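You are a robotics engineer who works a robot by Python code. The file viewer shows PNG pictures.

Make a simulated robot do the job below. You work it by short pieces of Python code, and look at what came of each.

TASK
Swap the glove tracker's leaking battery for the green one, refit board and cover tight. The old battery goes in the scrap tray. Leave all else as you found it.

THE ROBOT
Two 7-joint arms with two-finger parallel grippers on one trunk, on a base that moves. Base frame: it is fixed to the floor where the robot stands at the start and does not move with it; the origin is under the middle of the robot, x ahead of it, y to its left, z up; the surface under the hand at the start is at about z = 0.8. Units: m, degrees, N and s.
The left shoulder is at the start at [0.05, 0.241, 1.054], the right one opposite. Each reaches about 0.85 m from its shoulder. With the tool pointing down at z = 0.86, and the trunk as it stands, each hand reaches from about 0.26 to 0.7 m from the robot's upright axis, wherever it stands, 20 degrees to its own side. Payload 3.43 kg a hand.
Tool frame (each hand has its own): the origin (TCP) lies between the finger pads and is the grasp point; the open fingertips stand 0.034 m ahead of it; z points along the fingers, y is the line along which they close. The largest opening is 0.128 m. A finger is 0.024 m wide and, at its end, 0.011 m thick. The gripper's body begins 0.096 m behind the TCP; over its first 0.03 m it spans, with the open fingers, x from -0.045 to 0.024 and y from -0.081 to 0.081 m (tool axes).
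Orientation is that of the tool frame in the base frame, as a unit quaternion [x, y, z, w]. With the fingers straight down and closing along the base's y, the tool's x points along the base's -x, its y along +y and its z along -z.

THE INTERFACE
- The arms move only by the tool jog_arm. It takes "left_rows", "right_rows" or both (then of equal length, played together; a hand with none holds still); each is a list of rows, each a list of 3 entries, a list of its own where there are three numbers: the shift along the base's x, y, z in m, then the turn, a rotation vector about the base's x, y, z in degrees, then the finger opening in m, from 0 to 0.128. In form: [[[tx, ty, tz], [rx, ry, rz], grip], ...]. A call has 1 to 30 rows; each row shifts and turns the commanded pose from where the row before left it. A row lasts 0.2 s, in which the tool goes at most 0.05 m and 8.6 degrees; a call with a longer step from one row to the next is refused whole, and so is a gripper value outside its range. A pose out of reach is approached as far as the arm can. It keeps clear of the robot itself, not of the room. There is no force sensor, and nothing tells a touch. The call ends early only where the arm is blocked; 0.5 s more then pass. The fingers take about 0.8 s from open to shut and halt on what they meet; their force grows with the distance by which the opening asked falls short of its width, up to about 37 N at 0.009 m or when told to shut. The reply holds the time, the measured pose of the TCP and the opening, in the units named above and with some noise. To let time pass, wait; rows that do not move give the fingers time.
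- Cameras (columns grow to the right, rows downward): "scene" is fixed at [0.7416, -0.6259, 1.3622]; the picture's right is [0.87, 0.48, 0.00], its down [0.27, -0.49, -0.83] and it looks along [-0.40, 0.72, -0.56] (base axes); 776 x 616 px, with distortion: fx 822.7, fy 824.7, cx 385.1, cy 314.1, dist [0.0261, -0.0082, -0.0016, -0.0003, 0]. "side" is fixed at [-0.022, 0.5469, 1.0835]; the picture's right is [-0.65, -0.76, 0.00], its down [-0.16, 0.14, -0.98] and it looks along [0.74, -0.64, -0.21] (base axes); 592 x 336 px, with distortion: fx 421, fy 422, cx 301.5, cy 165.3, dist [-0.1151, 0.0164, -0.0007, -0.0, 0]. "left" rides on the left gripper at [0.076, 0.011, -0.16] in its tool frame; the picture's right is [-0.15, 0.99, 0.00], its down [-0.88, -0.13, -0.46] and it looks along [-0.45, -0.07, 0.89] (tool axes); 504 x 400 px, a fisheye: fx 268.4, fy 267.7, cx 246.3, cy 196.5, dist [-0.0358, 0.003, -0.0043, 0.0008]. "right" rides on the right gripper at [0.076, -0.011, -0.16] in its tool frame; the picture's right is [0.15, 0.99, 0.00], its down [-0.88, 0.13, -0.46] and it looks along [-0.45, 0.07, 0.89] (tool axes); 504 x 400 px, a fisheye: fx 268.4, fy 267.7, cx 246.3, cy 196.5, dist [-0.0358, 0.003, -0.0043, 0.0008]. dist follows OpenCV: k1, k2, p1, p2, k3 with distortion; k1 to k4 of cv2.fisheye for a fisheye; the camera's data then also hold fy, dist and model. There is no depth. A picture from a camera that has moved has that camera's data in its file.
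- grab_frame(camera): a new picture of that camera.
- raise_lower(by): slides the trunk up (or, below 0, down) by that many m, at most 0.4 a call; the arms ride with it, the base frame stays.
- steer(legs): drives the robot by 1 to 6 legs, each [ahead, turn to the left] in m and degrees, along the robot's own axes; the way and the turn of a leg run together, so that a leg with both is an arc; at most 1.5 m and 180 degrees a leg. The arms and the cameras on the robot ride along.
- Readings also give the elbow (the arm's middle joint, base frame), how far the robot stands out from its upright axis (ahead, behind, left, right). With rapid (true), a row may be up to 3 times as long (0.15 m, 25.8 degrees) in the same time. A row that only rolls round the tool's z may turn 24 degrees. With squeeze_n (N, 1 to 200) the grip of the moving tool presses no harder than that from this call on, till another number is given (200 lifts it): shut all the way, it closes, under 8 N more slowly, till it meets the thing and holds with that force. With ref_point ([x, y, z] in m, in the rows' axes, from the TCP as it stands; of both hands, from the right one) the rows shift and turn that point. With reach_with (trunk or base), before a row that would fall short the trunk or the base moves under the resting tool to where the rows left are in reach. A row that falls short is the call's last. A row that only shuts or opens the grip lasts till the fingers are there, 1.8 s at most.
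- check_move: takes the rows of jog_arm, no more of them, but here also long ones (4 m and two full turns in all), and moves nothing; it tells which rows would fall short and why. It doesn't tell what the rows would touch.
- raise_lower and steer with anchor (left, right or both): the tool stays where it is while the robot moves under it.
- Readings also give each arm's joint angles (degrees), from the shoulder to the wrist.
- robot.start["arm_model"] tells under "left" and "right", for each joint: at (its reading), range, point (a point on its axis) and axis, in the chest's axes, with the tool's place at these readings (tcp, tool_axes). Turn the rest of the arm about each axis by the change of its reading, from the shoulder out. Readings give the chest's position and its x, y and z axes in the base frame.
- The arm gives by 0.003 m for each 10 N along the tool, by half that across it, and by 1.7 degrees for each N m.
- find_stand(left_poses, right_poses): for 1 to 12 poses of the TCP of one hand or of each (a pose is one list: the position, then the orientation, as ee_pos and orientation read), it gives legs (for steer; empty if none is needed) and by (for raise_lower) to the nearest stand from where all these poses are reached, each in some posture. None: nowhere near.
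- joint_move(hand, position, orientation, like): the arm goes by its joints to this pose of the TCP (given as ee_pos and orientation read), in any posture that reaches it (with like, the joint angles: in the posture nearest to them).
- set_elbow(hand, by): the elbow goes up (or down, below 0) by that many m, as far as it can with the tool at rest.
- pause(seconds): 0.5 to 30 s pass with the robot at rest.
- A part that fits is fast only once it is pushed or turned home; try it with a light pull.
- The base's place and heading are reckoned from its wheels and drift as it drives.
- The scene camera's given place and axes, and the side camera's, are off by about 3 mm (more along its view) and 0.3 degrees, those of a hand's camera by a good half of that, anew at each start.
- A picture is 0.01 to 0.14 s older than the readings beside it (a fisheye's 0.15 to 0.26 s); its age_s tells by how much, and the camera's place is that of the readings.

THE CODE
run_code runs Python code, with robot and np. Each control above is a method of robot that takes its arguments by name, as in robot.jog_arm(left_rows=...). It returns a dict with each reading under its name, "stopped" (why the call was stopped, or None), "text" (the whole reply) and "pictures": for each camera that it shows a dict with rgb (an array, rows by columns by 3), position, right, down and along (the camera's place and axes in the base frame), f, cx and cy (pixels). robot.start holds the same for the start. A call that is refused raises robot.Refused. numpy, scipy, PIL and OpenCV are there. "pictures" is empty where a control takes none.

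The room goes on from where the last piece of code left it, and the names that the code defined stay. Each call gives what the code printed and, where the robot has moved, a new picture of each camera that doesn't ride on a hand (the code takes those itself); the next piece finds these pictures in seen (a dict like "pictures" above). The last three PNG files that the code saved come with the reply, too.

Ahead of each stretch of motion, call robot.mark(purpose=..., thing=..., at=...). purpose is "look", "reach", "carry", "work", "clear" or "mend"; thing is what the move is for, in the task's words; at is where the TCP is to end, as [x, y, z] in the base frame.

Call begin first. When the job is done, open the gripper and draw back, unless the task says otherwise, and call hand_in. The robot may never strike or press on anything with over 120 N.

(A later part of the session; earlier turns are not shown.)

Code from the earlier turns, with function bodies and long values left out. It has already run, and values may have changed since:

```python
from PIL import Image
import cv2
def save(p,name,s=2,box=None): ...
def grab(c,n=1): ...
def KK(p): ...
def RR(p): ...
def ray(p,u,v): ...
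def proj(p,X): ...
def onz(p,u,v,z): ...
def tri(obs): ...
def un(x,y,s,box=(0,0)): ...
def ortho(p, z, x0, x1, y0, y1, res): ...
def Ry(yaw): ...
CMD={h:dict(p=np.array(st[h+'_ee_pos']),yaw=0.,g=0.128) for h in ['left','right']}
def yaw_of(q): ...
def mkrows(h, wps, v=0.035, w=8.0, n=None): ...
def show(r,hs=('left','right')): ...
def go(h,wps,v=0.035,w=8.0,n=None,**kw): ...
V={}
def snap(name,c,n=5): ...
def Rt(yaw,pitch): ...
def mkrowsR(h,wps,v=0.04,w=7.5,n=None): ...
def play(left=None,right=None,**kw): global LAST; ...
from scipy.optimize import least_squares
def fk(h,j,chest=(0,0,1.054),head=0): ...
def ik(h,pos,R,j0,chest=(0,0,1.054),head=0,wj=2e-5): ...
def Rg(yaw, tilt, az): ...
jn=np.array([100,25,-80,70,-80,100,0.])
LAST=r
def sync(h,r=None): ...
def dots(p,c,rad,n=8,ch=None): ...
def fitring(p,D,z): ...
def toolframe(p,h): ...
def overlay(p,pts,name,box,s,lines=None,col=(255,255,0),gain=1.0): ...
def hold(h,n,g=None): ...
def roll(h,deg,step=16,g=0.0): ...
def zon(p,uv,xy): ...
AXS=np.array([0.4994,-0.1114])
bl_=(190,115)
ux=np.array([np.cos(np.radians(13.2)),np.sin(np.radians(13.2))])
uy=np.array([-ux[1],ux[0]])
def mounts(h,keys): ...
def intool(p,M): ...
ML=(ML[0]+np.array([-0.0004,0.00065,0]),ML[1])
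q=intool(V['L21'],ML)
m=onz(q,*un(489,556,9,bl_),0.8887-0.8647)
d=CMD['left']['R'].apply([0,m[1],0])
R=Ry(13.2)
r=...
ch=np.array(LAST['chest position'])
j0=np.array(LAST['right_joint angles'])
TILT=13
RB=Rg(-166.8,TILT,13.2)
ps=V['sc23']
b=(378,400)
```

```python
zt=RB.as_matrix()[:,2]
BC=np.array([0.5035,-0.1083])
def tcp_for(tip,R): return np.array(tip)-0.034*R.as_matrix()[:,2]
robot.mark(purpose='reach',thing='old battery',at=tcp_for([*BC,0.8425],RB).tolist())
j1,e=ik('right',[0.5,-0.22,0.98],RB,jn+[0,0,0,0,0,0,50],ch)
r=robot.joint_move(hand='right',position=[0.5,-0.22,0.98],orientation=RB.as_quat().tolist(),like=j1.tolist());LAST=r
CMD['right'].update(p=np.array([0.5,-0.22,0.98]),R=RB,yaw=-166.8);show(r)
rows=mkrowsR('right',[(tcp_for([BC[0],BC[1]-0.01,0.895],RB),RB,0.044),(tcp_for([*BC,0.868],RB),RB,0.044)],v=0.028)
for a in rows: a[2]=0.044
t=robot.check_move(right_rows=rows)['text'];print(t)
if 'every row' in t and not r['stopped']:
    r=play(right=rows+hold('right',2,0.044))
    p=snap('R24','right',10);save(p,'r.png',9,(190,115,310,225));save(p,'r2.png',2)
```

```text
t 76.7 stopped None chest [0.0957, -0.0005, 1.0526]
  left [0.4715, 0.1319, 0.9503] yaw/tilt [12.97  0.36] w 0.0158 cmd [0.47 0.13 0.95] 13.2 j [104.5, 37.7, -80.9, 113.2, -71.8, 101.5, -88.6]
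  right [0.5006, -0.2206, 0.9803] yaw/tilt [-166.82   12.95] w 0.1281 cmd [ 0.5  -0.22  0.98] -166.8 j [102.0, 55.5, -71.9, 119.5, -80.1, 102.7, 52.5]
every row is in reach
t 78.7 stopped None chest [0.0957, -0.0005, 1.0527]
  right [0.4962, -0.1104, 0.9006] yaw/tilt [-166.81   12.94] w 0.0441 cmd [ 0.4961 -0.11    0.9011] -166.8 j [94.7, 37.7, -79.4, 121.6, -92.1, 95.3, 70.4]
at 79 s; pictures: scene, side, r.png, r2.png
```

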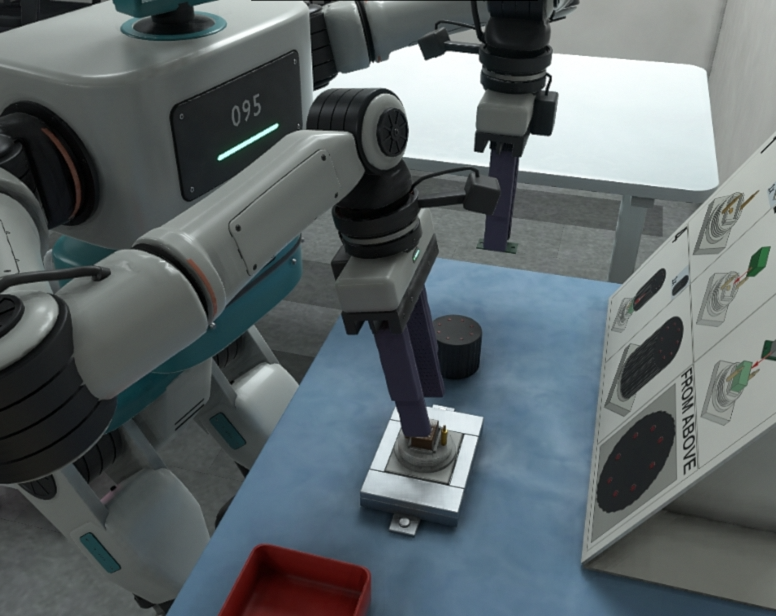

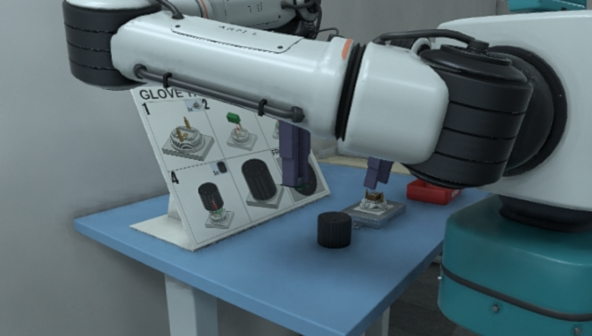

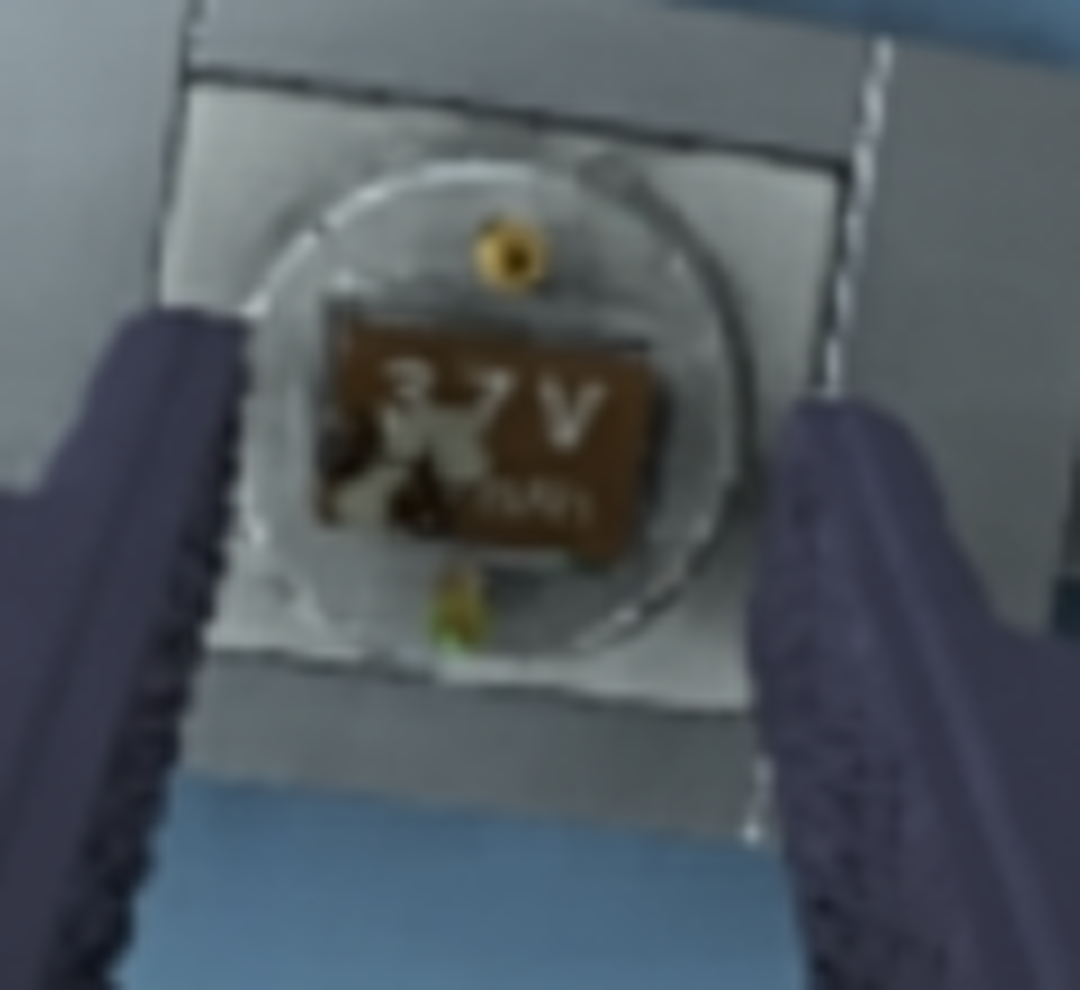

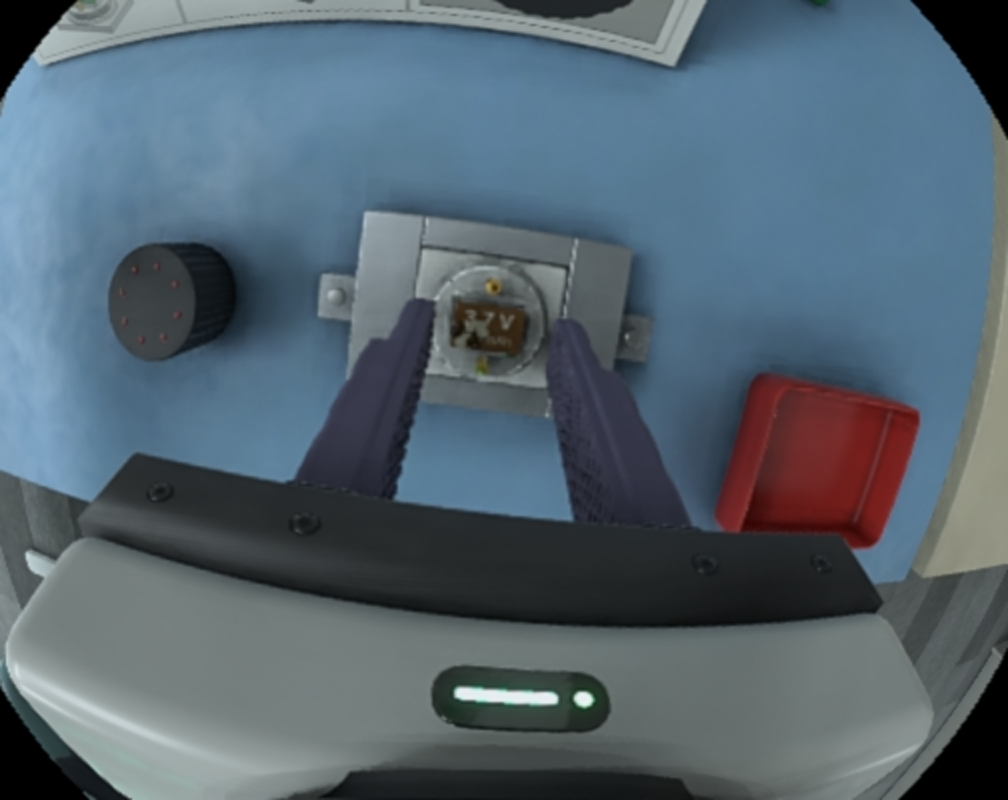

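```python
MR=mounts('right',['R1','R2','R3','R4','R24']);print(MR)
q=intool(V['R24'],MR)
print('tips',[onz(q,*un(*c,9,bl_),0.034)*1000 for c in [(250,318),(795,402),(228,545),(750,620)]])
q1=intool(V['R1'],MR)
print('tips',[onz(q1,*un(*c,3),0.034)*1000 for c in [(492,434),(987,508),(491,517),(966,580)]])
def world(p,h,M,pos=None,R=None):
    P0,R0_=toolframe(p,h); pos=P0 if pos is None else pos; R=R0_ if R is None else R
    q=dict(p);q['position']=pos+R@M[0];q['right'],q['down'],q['along']=M[1]@R.T;return q
w=world(V['R24'],'right',MR)
cb=[(342,318),(657,365),(617,565),(314,522)]
Q=np.array([onz(w,*un(*c,9,bl_),0.848) for c in cb]);print(Q,Q.mean(0),(np.c_[(Q[:,:2]-Q.mean(0)[:2])@ux,(Q[:,:2]-Q.mean(0)[:2])@uy]*1000).round(1))
print('pins',onz(w,*un(514,260,9,bl_),0.855),onz(w,*un(458,622,9,bl_),0.852))
Q=np.array([onz(w,*un(*c,9,bl_),0.816) for c in [(190,80),(842,172)]]);print(Q,np.degrees(np.arctan2(*(Q[0]-Q[1])[1::-1]))-90)
print('tray',[onz(w,*un(*c,2),0.835) for c in [(783,381),(920,413),(868,548),(738,533)]])
L=[[(0.012,sy*0.022,-0.03),(0.012,sy*0.022,0.034),(-0.012,sy*0.022,0.034),(-0.012,sy*0.022,-0.03)] for sy in (-1,1)]
overlay(q,None,'r.png',(190,115,310,225),9,L,gain=1.7)
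```

```text
[[  75.5184  -13.6    -159.1493]
 [  74.6425   -9.4996 -158.3249]
 [  74.8073  -11.3179 -160.1582]
 [  76.7578  -10.5336 -159.1205]
 [  76.5148  -11.116  -159.2335]]
(array([ 0.0756, -0.0112, -0.1592]), array([[ 0.1462,  0.9893,  0.0003],
       [-0.8802,  0.1302, -0.4564],
       [-0.4515,  0.0665,  0.8898]]))
tips [array([ 13.5626, -24.1503,  34.    ]), array([12.88  , 22.4016, 34.    ]), array([ -7.3257, -23.8552,  34.    ]), array([-7.7688, 22.3699, 34.    ])]
tips [array([ 13.0868, -66.3607,  34.    ]), array([11.6925, 64.6309, 34.    ]), array([-10.2179, -65.8752,  34.    ]), array([-10.031 ,  64.4553,  34.    ])]
[[ 0.5118 -0.0893  0.848 ]
 [ 0.5183 -0.1183  0.848 ]
 [ 0.4992 -0.1219  0.848 ]
 [ 0.4928 -0.0937  0.848 ]] [ 0.5055 -0.1058  0.848 ] [[  9.9  14.6]
 [  9.6 -15.1]
 [ -9.9 -14.2]
 [ -9.6  14.7]]
pins [ 0.5229 -0.1019  0.855 ] [ 0.4894 -0.1095  0.852 ]
[[ 0.5274 -0.0649  0.816 ]
 [ 0.5434 -0.133   0.816 ]] 13.229260417667433
tray [array([ 0.5371, -0.2594,  0.835 ]), array([ 0.5625, -0.3813,  0.835 ]), array([ 0.4666, -0.3962,  0.835 ]), array([ 0.4503, -0.2788,  0.835 ])]
at 79 s; pictures: r.png
```

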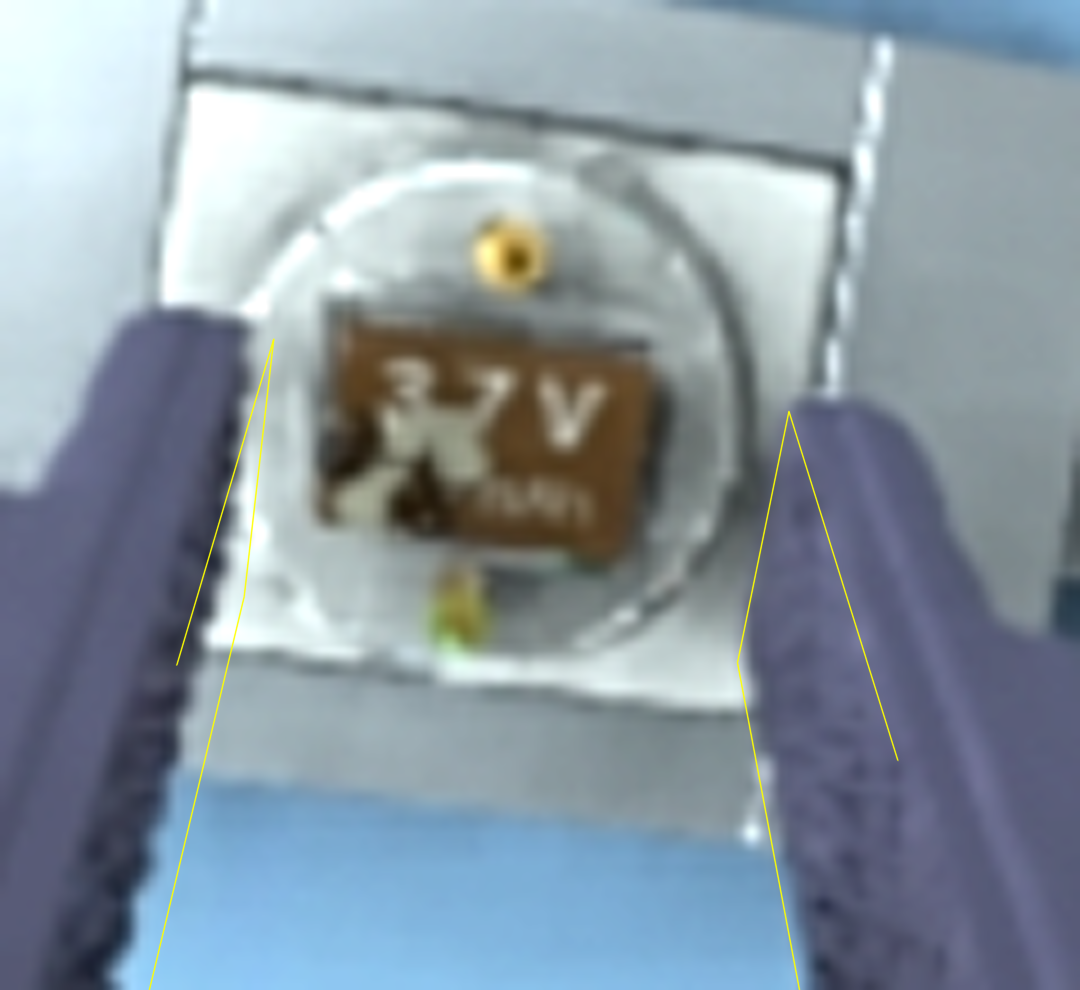

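```python
MR=(MR[0]+np.array([-0.0012,0.0008,0]),MR[1])
BC=np.array([0.5045,-0.1066])
r=play(right=mkrowsR('right',[(tcp_for([*BC,0.858],RB),RB,0.044),(tcp_for([*BC,0.8428],RB),RB,0.044)],v=0.009)+hold('right',2,0.044))
p=snap('R25','right',10);save(p,'r.png',9,(190,115,310,225))
V['sc25']=grab('scene',10);save(V['sc25'],'b.png',8,(370,380,490,500));save(grab('side',10),'s.png',12,(335,170,420,235))
```

```text
t 80.0 stopped None chest [0.0944, 0.0006, 1.056]
  right [0.4976, -0.1077, 0.8752] yaw/tilt [-166.81   12.94] w 0.0441 cmd [ 0.4971 -0.1083  0.8759] -166.8 j [92.1, 37.8, -82.4, 122.5, -96.0, 92.5, 71.0]
at 80 s; pictures: scene, side, r.png, b.png, s.png
```

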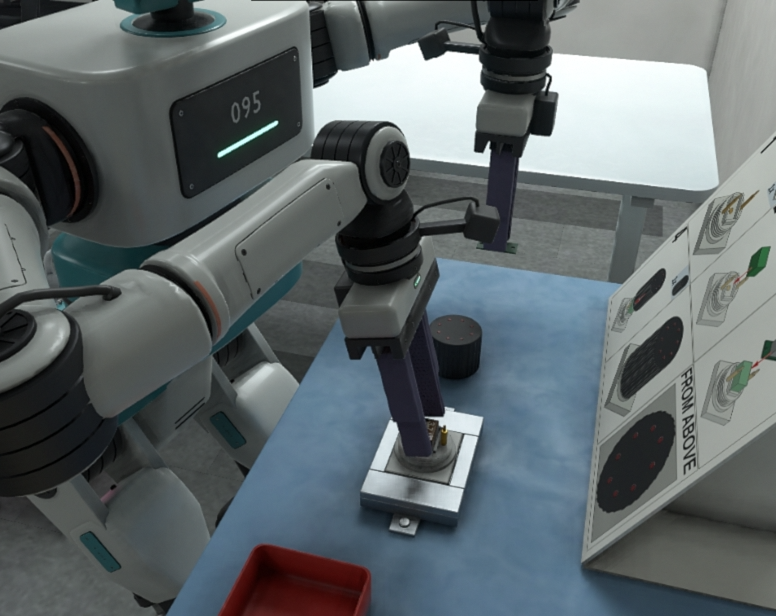

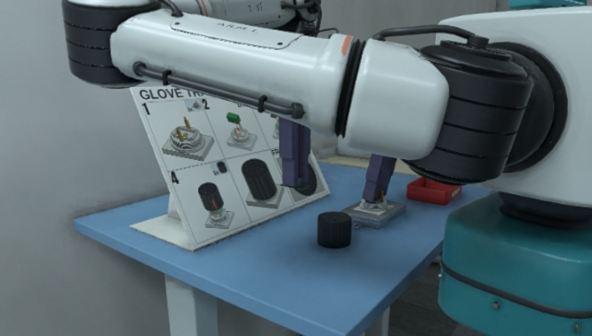

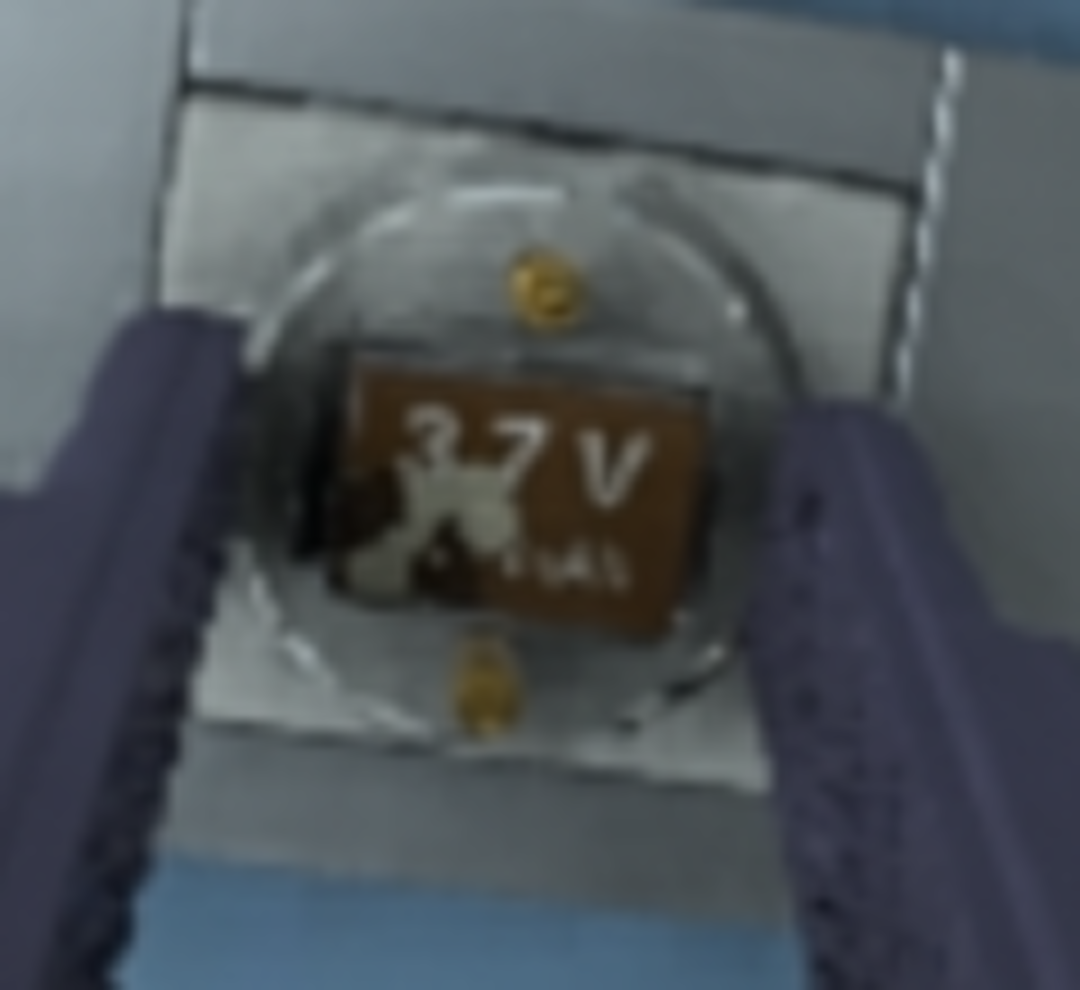

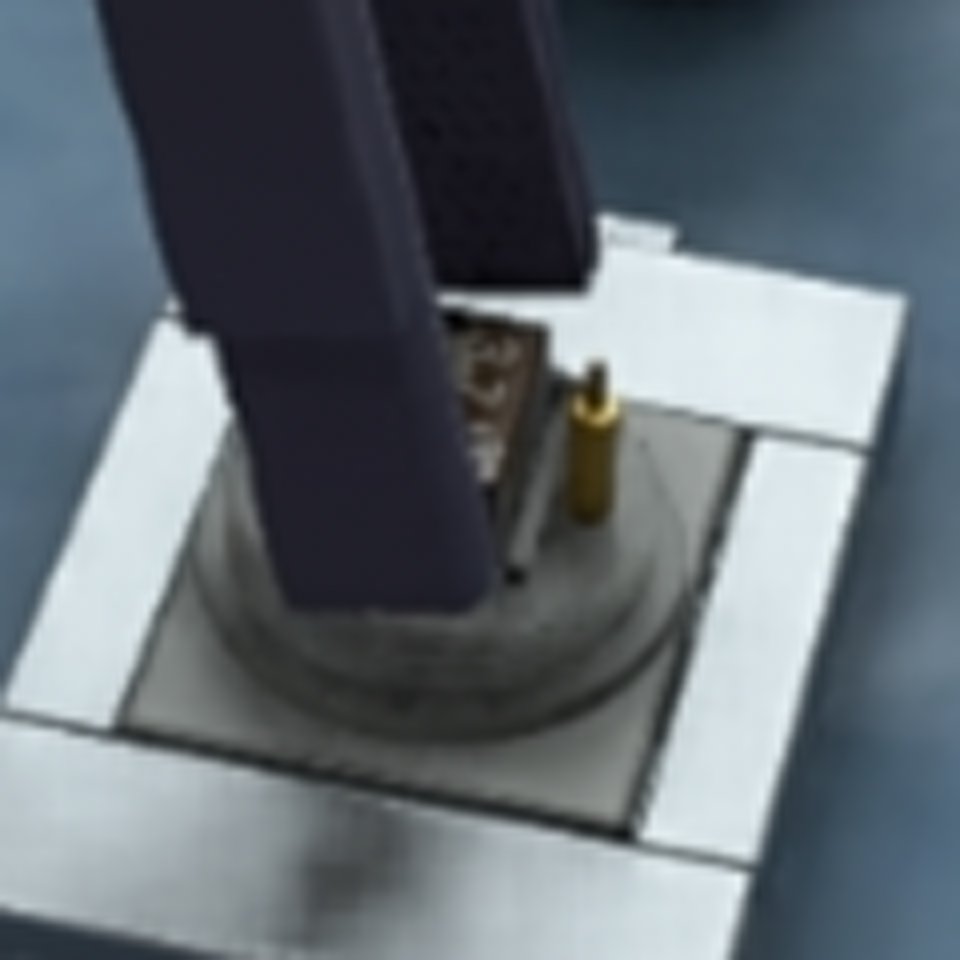

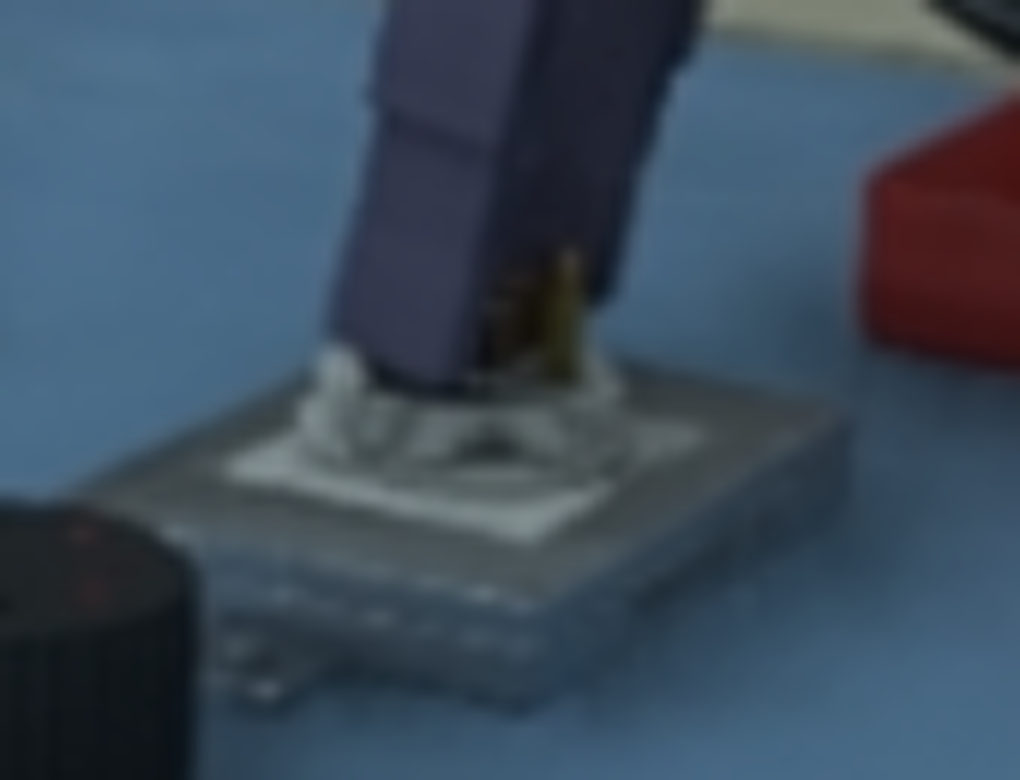

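```python
w=world(V['R25'],'right',MR)
cb=[(364,367),(714,402),(668,646),(326,592)]
Q=np.array([onz(w,*un(*c,9,bl_),0.848) for c in cb]);pos,R=toolframe(V['R25'],'right');m=R.T@(Q.mean(0)-pos);print(Q.mean(0),m*1000)
print('low corner',zon(V['sc25'],un(290,608,8,(370,380)),AXS-0.0335*uy-0.012*ux),'high',zon(V['sc25'],un(485,608,8,(370,380)),AXS-0.0335*uy+0.011*ux))
d=RB.apply([0,m[1],0]);d[2]=0.0003
r=play(right=[[(0.8*d).tolist(),[0,0,0],0.044]]+hold('right',1,0.0)+hold('right',2,0.0),squeeze_n=20)
snap('Rb_ref','right',12);V['scr_ref']=grab('scene',10);OREF=dict(read=np.array(r['right_ee_pos']),q=r['right_orientation'],cmd=CMD['right']['p'].copy())
robot.mark(purpose='carry',thing='old battery',at=[0.497,-0.331,0.845])
r=play(right=[[[0,0,0.002],[0,0,0],0.0]]*2+hold('right',2))
snap('Rb_ref2','right',12);V['scr_ref2']=grab('scene',10)
Image.fromarray(np.hstack([overlay(V[k],None,None,(190,115,310,225),6,gain=1.5) for k in ['Rb_ref','Rb_ref2']])).save('r.png')
Image.fromarray(np.hstack([overlay(V[k],None,None,(378,400,470,492),8,gain=1.3) for k in ['scr_ref','scr_ref2']])).save('b.png')
```

```text
[ 0.5052 -0.107   0.848 ] [ 1.3     1.0136 28.2088]
low corner [ 0.4969 -0.146   0.8419] high [ 0.5186 -0.1411  0.848 ]
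t 81.9 stopped None chest [0.0945, 0.0007, 1.056]
  right [0.4987, -0.1091, 0.8758] yaw/tilt [-166.81   12.94] w 0.0293 cmd [ 0.4972 -0.1091  0.8762] -166.8 j [92.1, 38.0, -82.4, 122.5, -96.1, 92.5, 70.8]
t 82.8 stopped None chest [0.0945, 0.0007, 1.056]
  right [0.497, -0.1082, 0.88] yaw/tilt [-166.81   12.94] w 0.0293 cmd [ 0.4972 -0.1091  0.8802] -166.8 j [92.6, 37.7, -82.0, 122.3, -95.4, 92.9, 70.9]
at 83 s; pictures: scene, side, r.png, b.png
```

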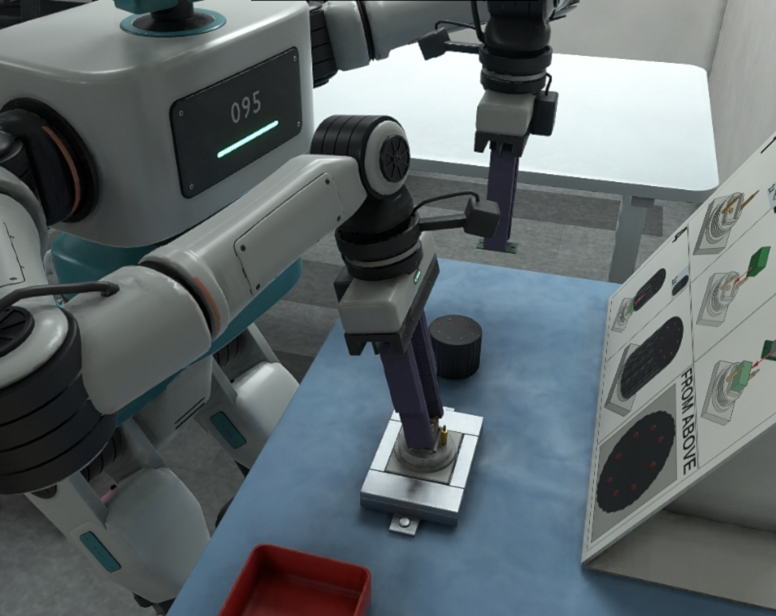

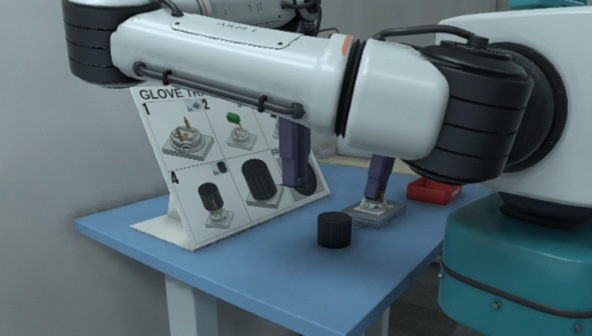

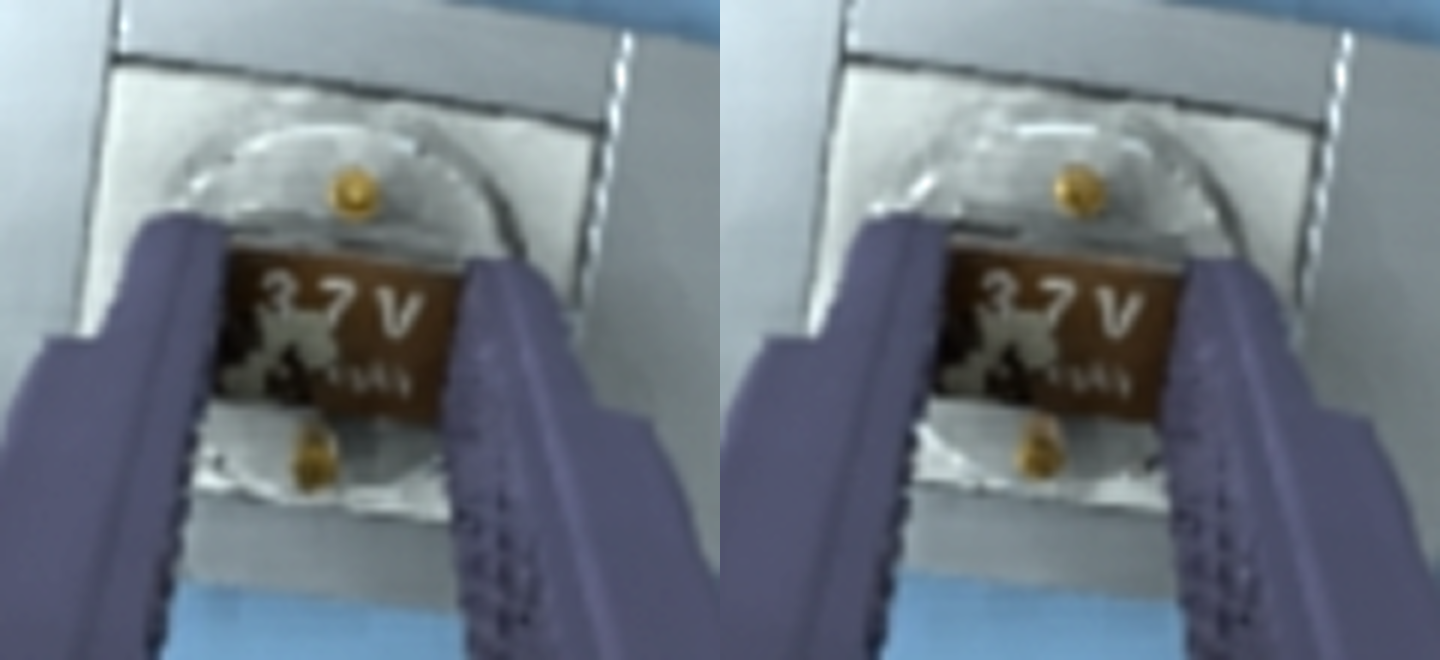

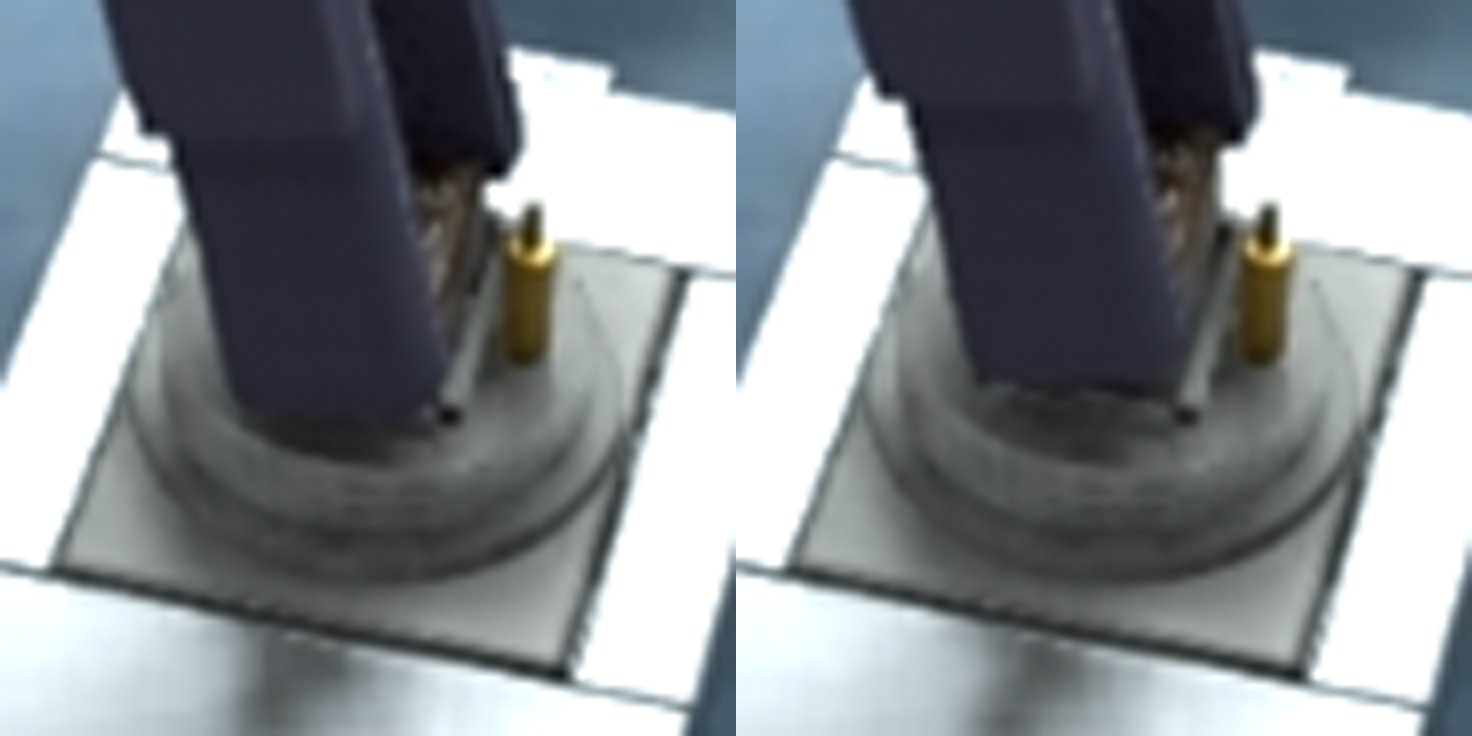

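```python
print('rim',tri([(V['sc25'],258,546),(V['R24'],*un(740,530,2)),(V['R1'],*un(708,592,3))]),tri([(V['sc25'],370,569),(V['R24'],*un(779,380,2)),(V['R1'],*un(724,752,3))]))
TR=np.array([0.503,-0.329])
c=CMD['right']['p']
rows=mkrowsR('right',[(c+[0,0,0.03],RB,0),(tcp_for([0.503,-0.16,0.885],RB),RB,0),(tcp_for([0.503,-0.30,0.875],RB),RB,0),(tcp_for([*TR,0.84],RB),RB,0)],v=0.03)
rows=[[[0,0,0.005],[0,0,0],0.0]]+rows; rows[-1][0][2]-=0.005
rows+=[[[0,0,-d],[0,0,0],0.0] for d in (0.009,0.008,0.005,0.0025)]+hold('right',2)
t=robot.check_move(right_rows=rows)['text'];print(t)
if 'every row' in t:
    r=play(right=rows)
    p=snap('R26','right',6);save(p,'r.png',2.5)
    V['sc26']=grab('scene',10);save(V['sc26'],'b.png',8,(370,380,490,500))
```

```text
rim (array([ 0.4421, -0.286 ,  0.8287]), [array([6.8, 5.6]), array([-3. ,  6.8]), array([-0.8,  1.7])]) (array([ 0.5326, -0.2628,  0.8324]), [array([6.3, 3.5]), array([0.4, 5.6]), array([1.1, 0.2])])
every row is in reach
t 86.3 stopped None chest [0.0945, 0.0007, 1.056]
  right [0.4969, -0.3309, 0.8479] yaw/tilt [-166.81   12.94] w 0.0293 cmd [ 0.4956 -0.3307  0.8486] -166.8 j [82.3, 79.2, -77.1, 124.9, -95.1, 84.3, 32.4]
at 86 s; pictures: scene, side, r.png, b.png
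```

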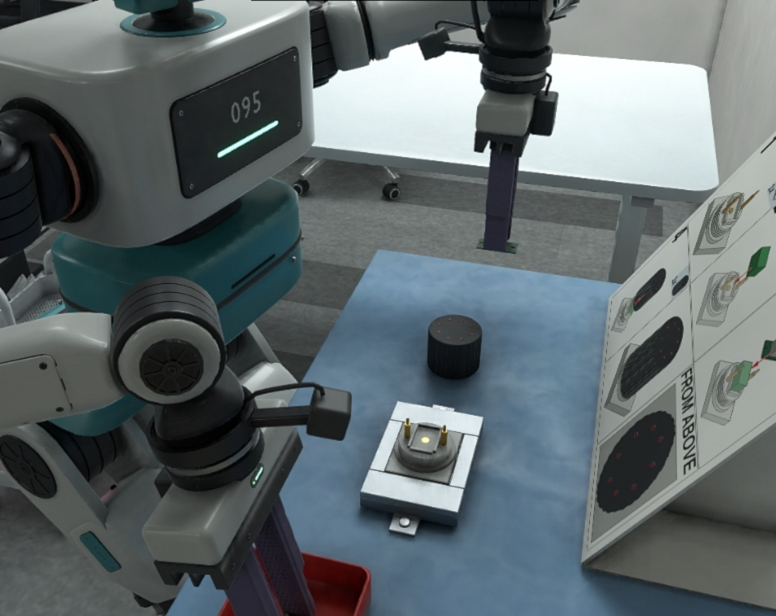

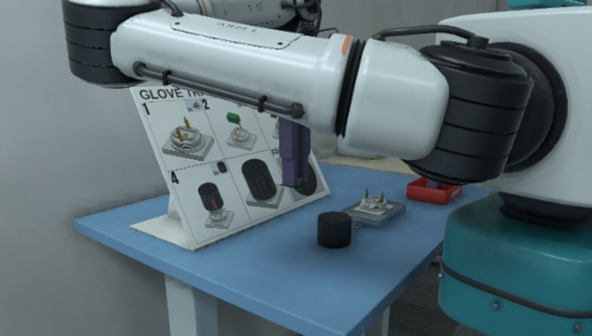

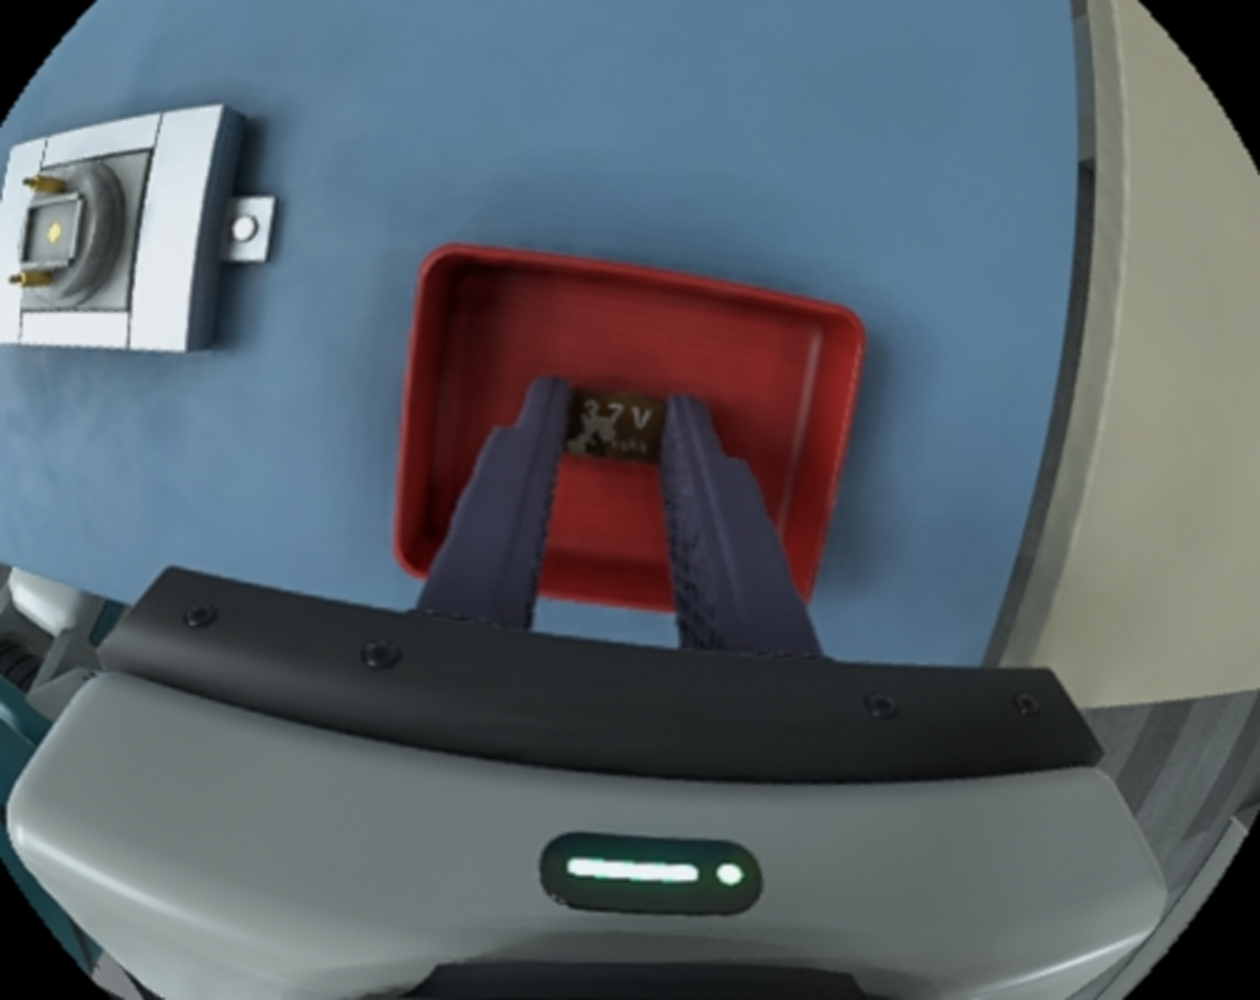

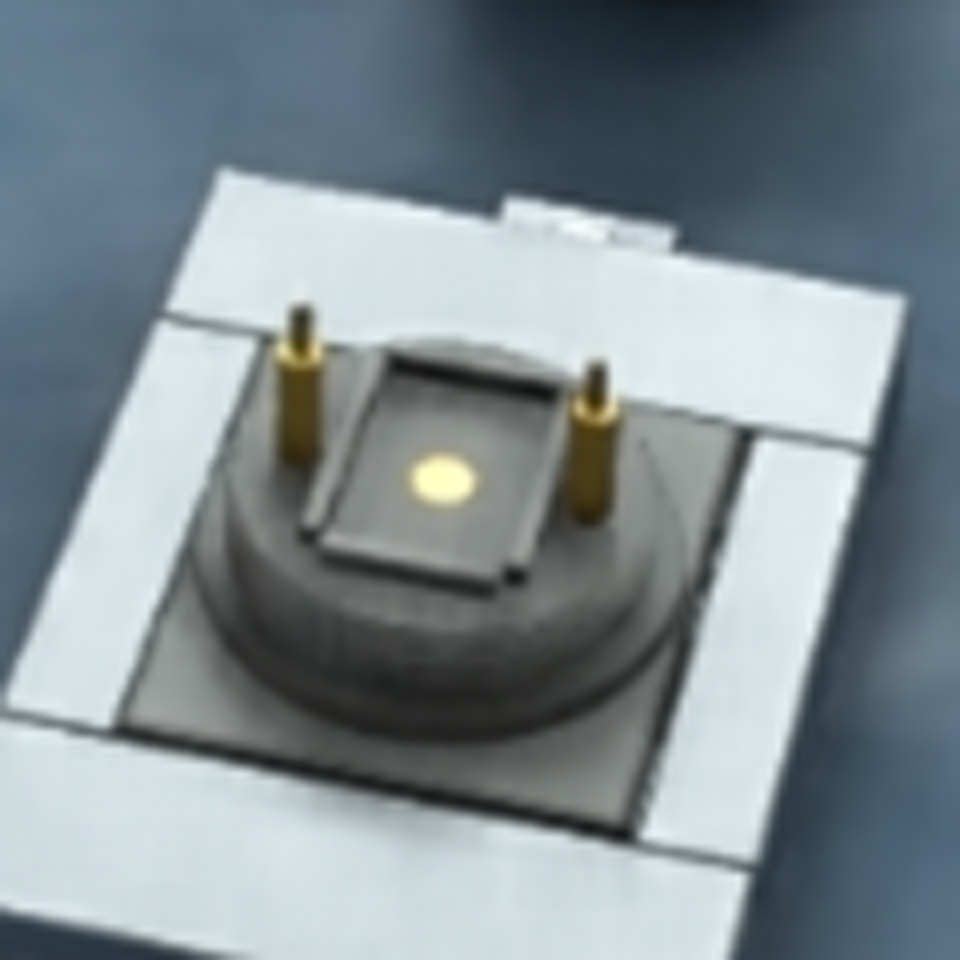

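```python
w4=world(V['R4'],'right',MR)
G,e=tri([(w4,*un(686,306,2)),(V['L10'],*un(1191,493,2.5))]);print(G,e,onz(w4,*un(686,306,2),0.816))
print('card edge',tri([(w4,*un(783,195,2)),(V['L10'],*un(1023,420,2.5)),(world(V['R24'],'right',MR),*un(676,66,2))]))
G=onz(w4,*un(686,306,2),0.816)
RG=Rg(-173,TILT,7)
robot.mark(purpose='clear',thing='old battery',at=[0.497,-0.331,0.89])
r=play(right=[[[0,0,-0.001],[0,0,0],0.0]]+hold('right',1,0.046))
c=CMD['right']['p']
robot.mark(purpose='reach',thing='green battery',at=tcp_for([G[0],G[1],0.8105],RG).tolist())
rows=mkrowsR('right',[(c+[0,0,0.045],RB,0.046),(tcp_for([0.56,-0.32,0.88],RB),RB,0.046),(tcp_for([0.74,-0.25,0.87],RG),RG,0.046),(tcp_for([G[0]-0.002,G[1]-0.008,0.845],RG),RG,0.046)],v=0.035)+hold('right',2,0.046)
t=robot.check_move(right_rows=rows+[[[0.002,0.008,-0.035],[0,0,0],0.046]])['text'];print(t)
if 'every row' in t:
    r=play(right=rows)
    p=snap('R27','right',10);save(p,'r.png',2.5);save(p,'r2.png',9,(170,115,290,225))
```

```text
[ 0.7995 -0.2105  0.8064] [array([-0.1, -0.3]), array([ 0.4, -0. ])] [ 0.7925 -0.2141  0.816 ]
card edge (array([ 0.6734, -0.1495,  0.8043]), [array([-0.3, -0.1]), array([1.3, 0.9]), array([-1.4,  0.5])])
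t 87.2 stopped None chest [0.0945, 0.0007, 1.056]
  right [0.4959, -0.3312, 0.846] yaw/tilt [-166.81   12.94] w 0.046 cmd [ 0.4956 -0.3307  0.8476] -166.8 j [82.2, 79.2, -77.2, 124.9, -95.2, 84.2, 32.4]
every row is in reach
t 90.4 stopped None chest [0.0955, 0.0004, 1.0529]
  right [0.7831, -0.2241, 0.8778] yaw/tilt [-172.82   12.98] w 0.046 cmd [ 0.7829 -0.2231  0.8781] -173.0 j [92.7, 17.8, -81.9, 39.0, -98.6, 85.0, 13.7]
at 90 s; pictures: scene, side, r.png, r2.png
```

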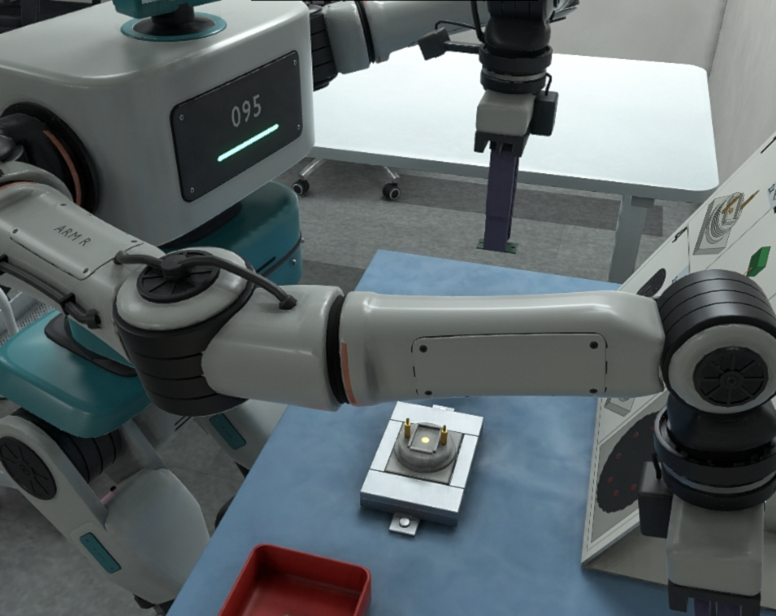

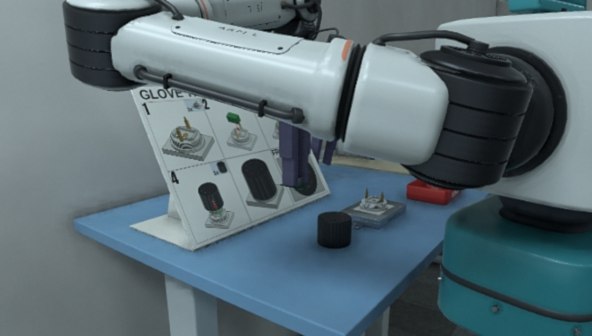

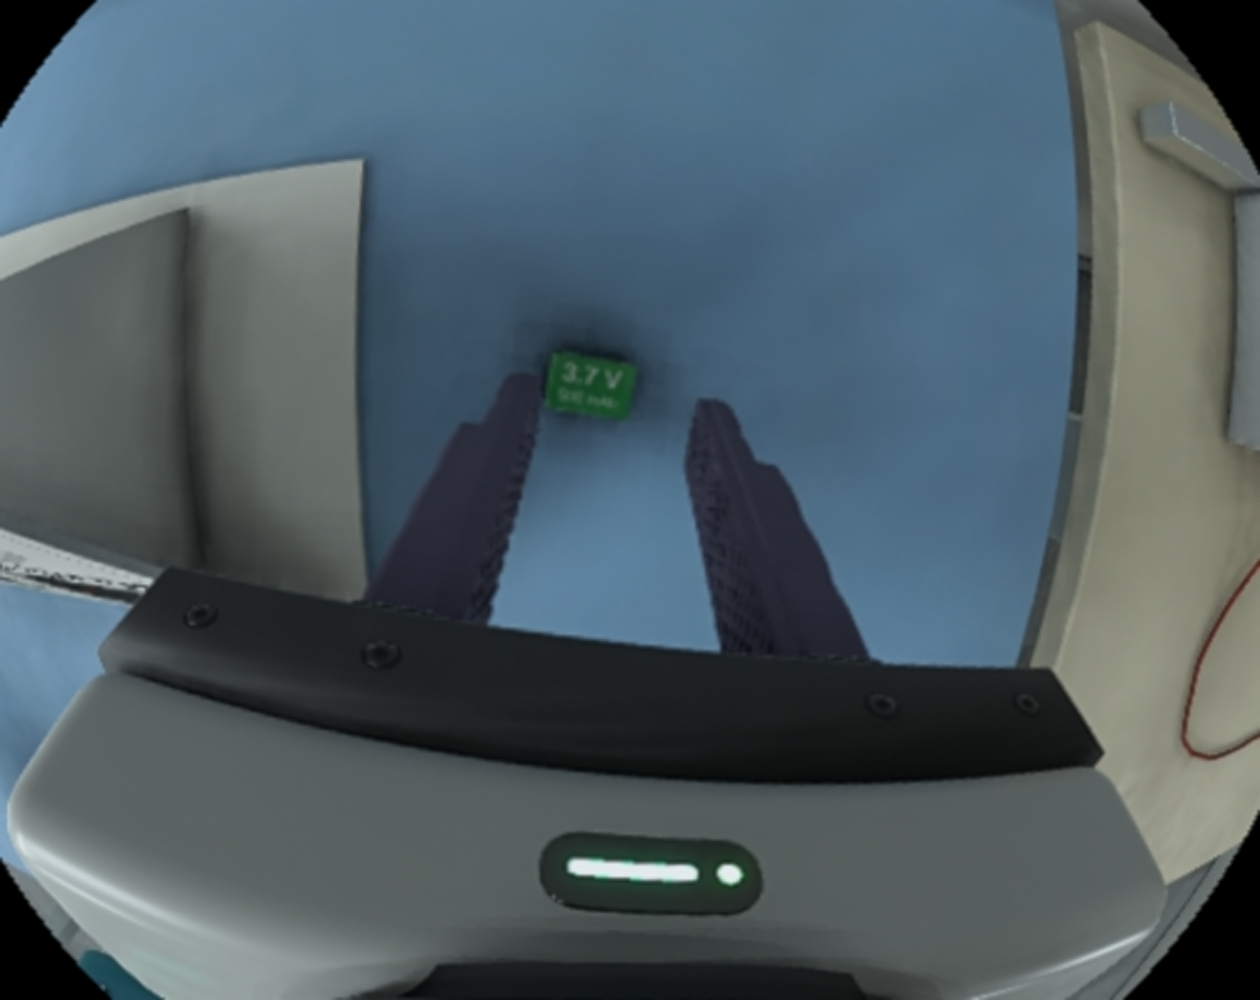

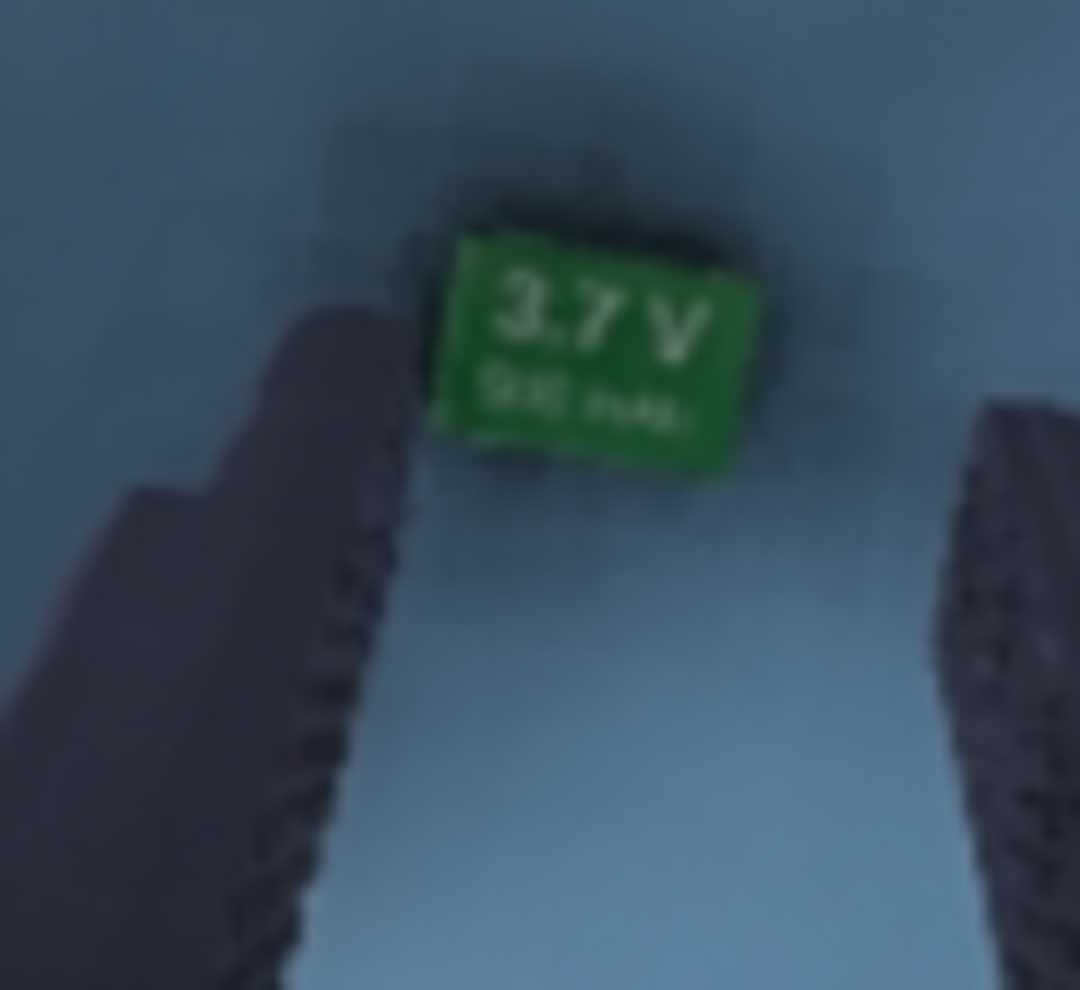

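```python
def rectfit(w,z,c0,feat,half=0.03,res=0.0002):
    xs=np.arange(-half,half,res);X,Y=np.meshgrid(xs,xs,indexing='ij');pts=np.c_[X.ravel()+c0[0],Y.ravel()+c0[1],np.full(X.size,z)]
    uv=proj(w,pts).astype(np.float32);F=cv2.remap(feat.astype(np.float32),uv[:,0].reshape(X.shape),uv[:,1].reshape(X.shape),cv2.INTER_LINEAR)
    def f(a):
        c,s=np.cos(np.radians(a[2])),np.sin(np.radians(a[2]));U=(X*1e3-a[0])*c+(Y*1e3-a[1])*s;W=-(X*1e3-a[0])*s+(Y*1e3-a[1])*c
        return (1/(1+np.exp((abs(U)-a[3]/2)/0.4))/(1+np.exp((abs(W)-a[4]/2)/0.4))-F).ravel()[::3]
    s=least_squares(f,[0,0,8,20,30]).x;return np.array([c0[0]+s[0]/1e3,c0[1]+s[1]/1e3]),s[2:]
def green(p):
    im=p['rgb'].astype(float);g=im[...,1]-im[...,2];return np.clip((g+12)/40,0,1)
w=world(V['R27'],'right',MR);b2=(170,115)
Q=np.array([onz(w,*un(*c,9,b2),0.816) for c in [(461,229),(765,278),(725,483),(427,435)]]);print(Q,Q.mean(0))
im=w['rgb'].astype(int);print(im[150,236],im[165,236],im[175,236],im[138,236])
print(rectfit(w,0.816,Q.mean(0),green(w)))
print('card side',[onz(w,*un(*c,2.5),0.803) for c in [(365,160),(358,380),(368,590)]])
q=intool(V['R27'],MR)
print('rail',[onz(q,*un(*c,2.5),z)*1000 for c,z in [((170,568),-0.096),((100,665),-0.108),((1050,668),-0.096),((1105,755),-0.108),((8,820),-0.135)]])
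```

```text
[[ 0.8061 -0.1978  0.816 ]
 [ 0.809  -0.2274  0.816 ]
 [ 0.7885 -0.229   0.816 ]
 [ 0.7857 -0.1997  0.816 ]] [ 0.7973 -0.2135  0.816 ]
[ 75 107  86] [33 72 56] [57 80 98] [29 42 51]
(array([ 0.7975, -0.2133]), array([ 5.1927, 20.1814, 29.9868]))
card side [array([ 0.8619, -0.1061,  0.803 ]), array([ 0.7773, -0.1264,  0.803 ]), array([ 0.693 , -0.1455,  0.803 ])]
rail [array([ 21.6257, -65.0425, -96.    ]), array([  10.4893,  -74.8435, -108.    ]), array([ 21.6106,  65.9386, -96.    ]), array([  12.3824,   79.1325, -108.    ]), array([   1.4371,  -81.79  , -135.    ])]
at 90 s; pictures: none, as the robot has not moved
```

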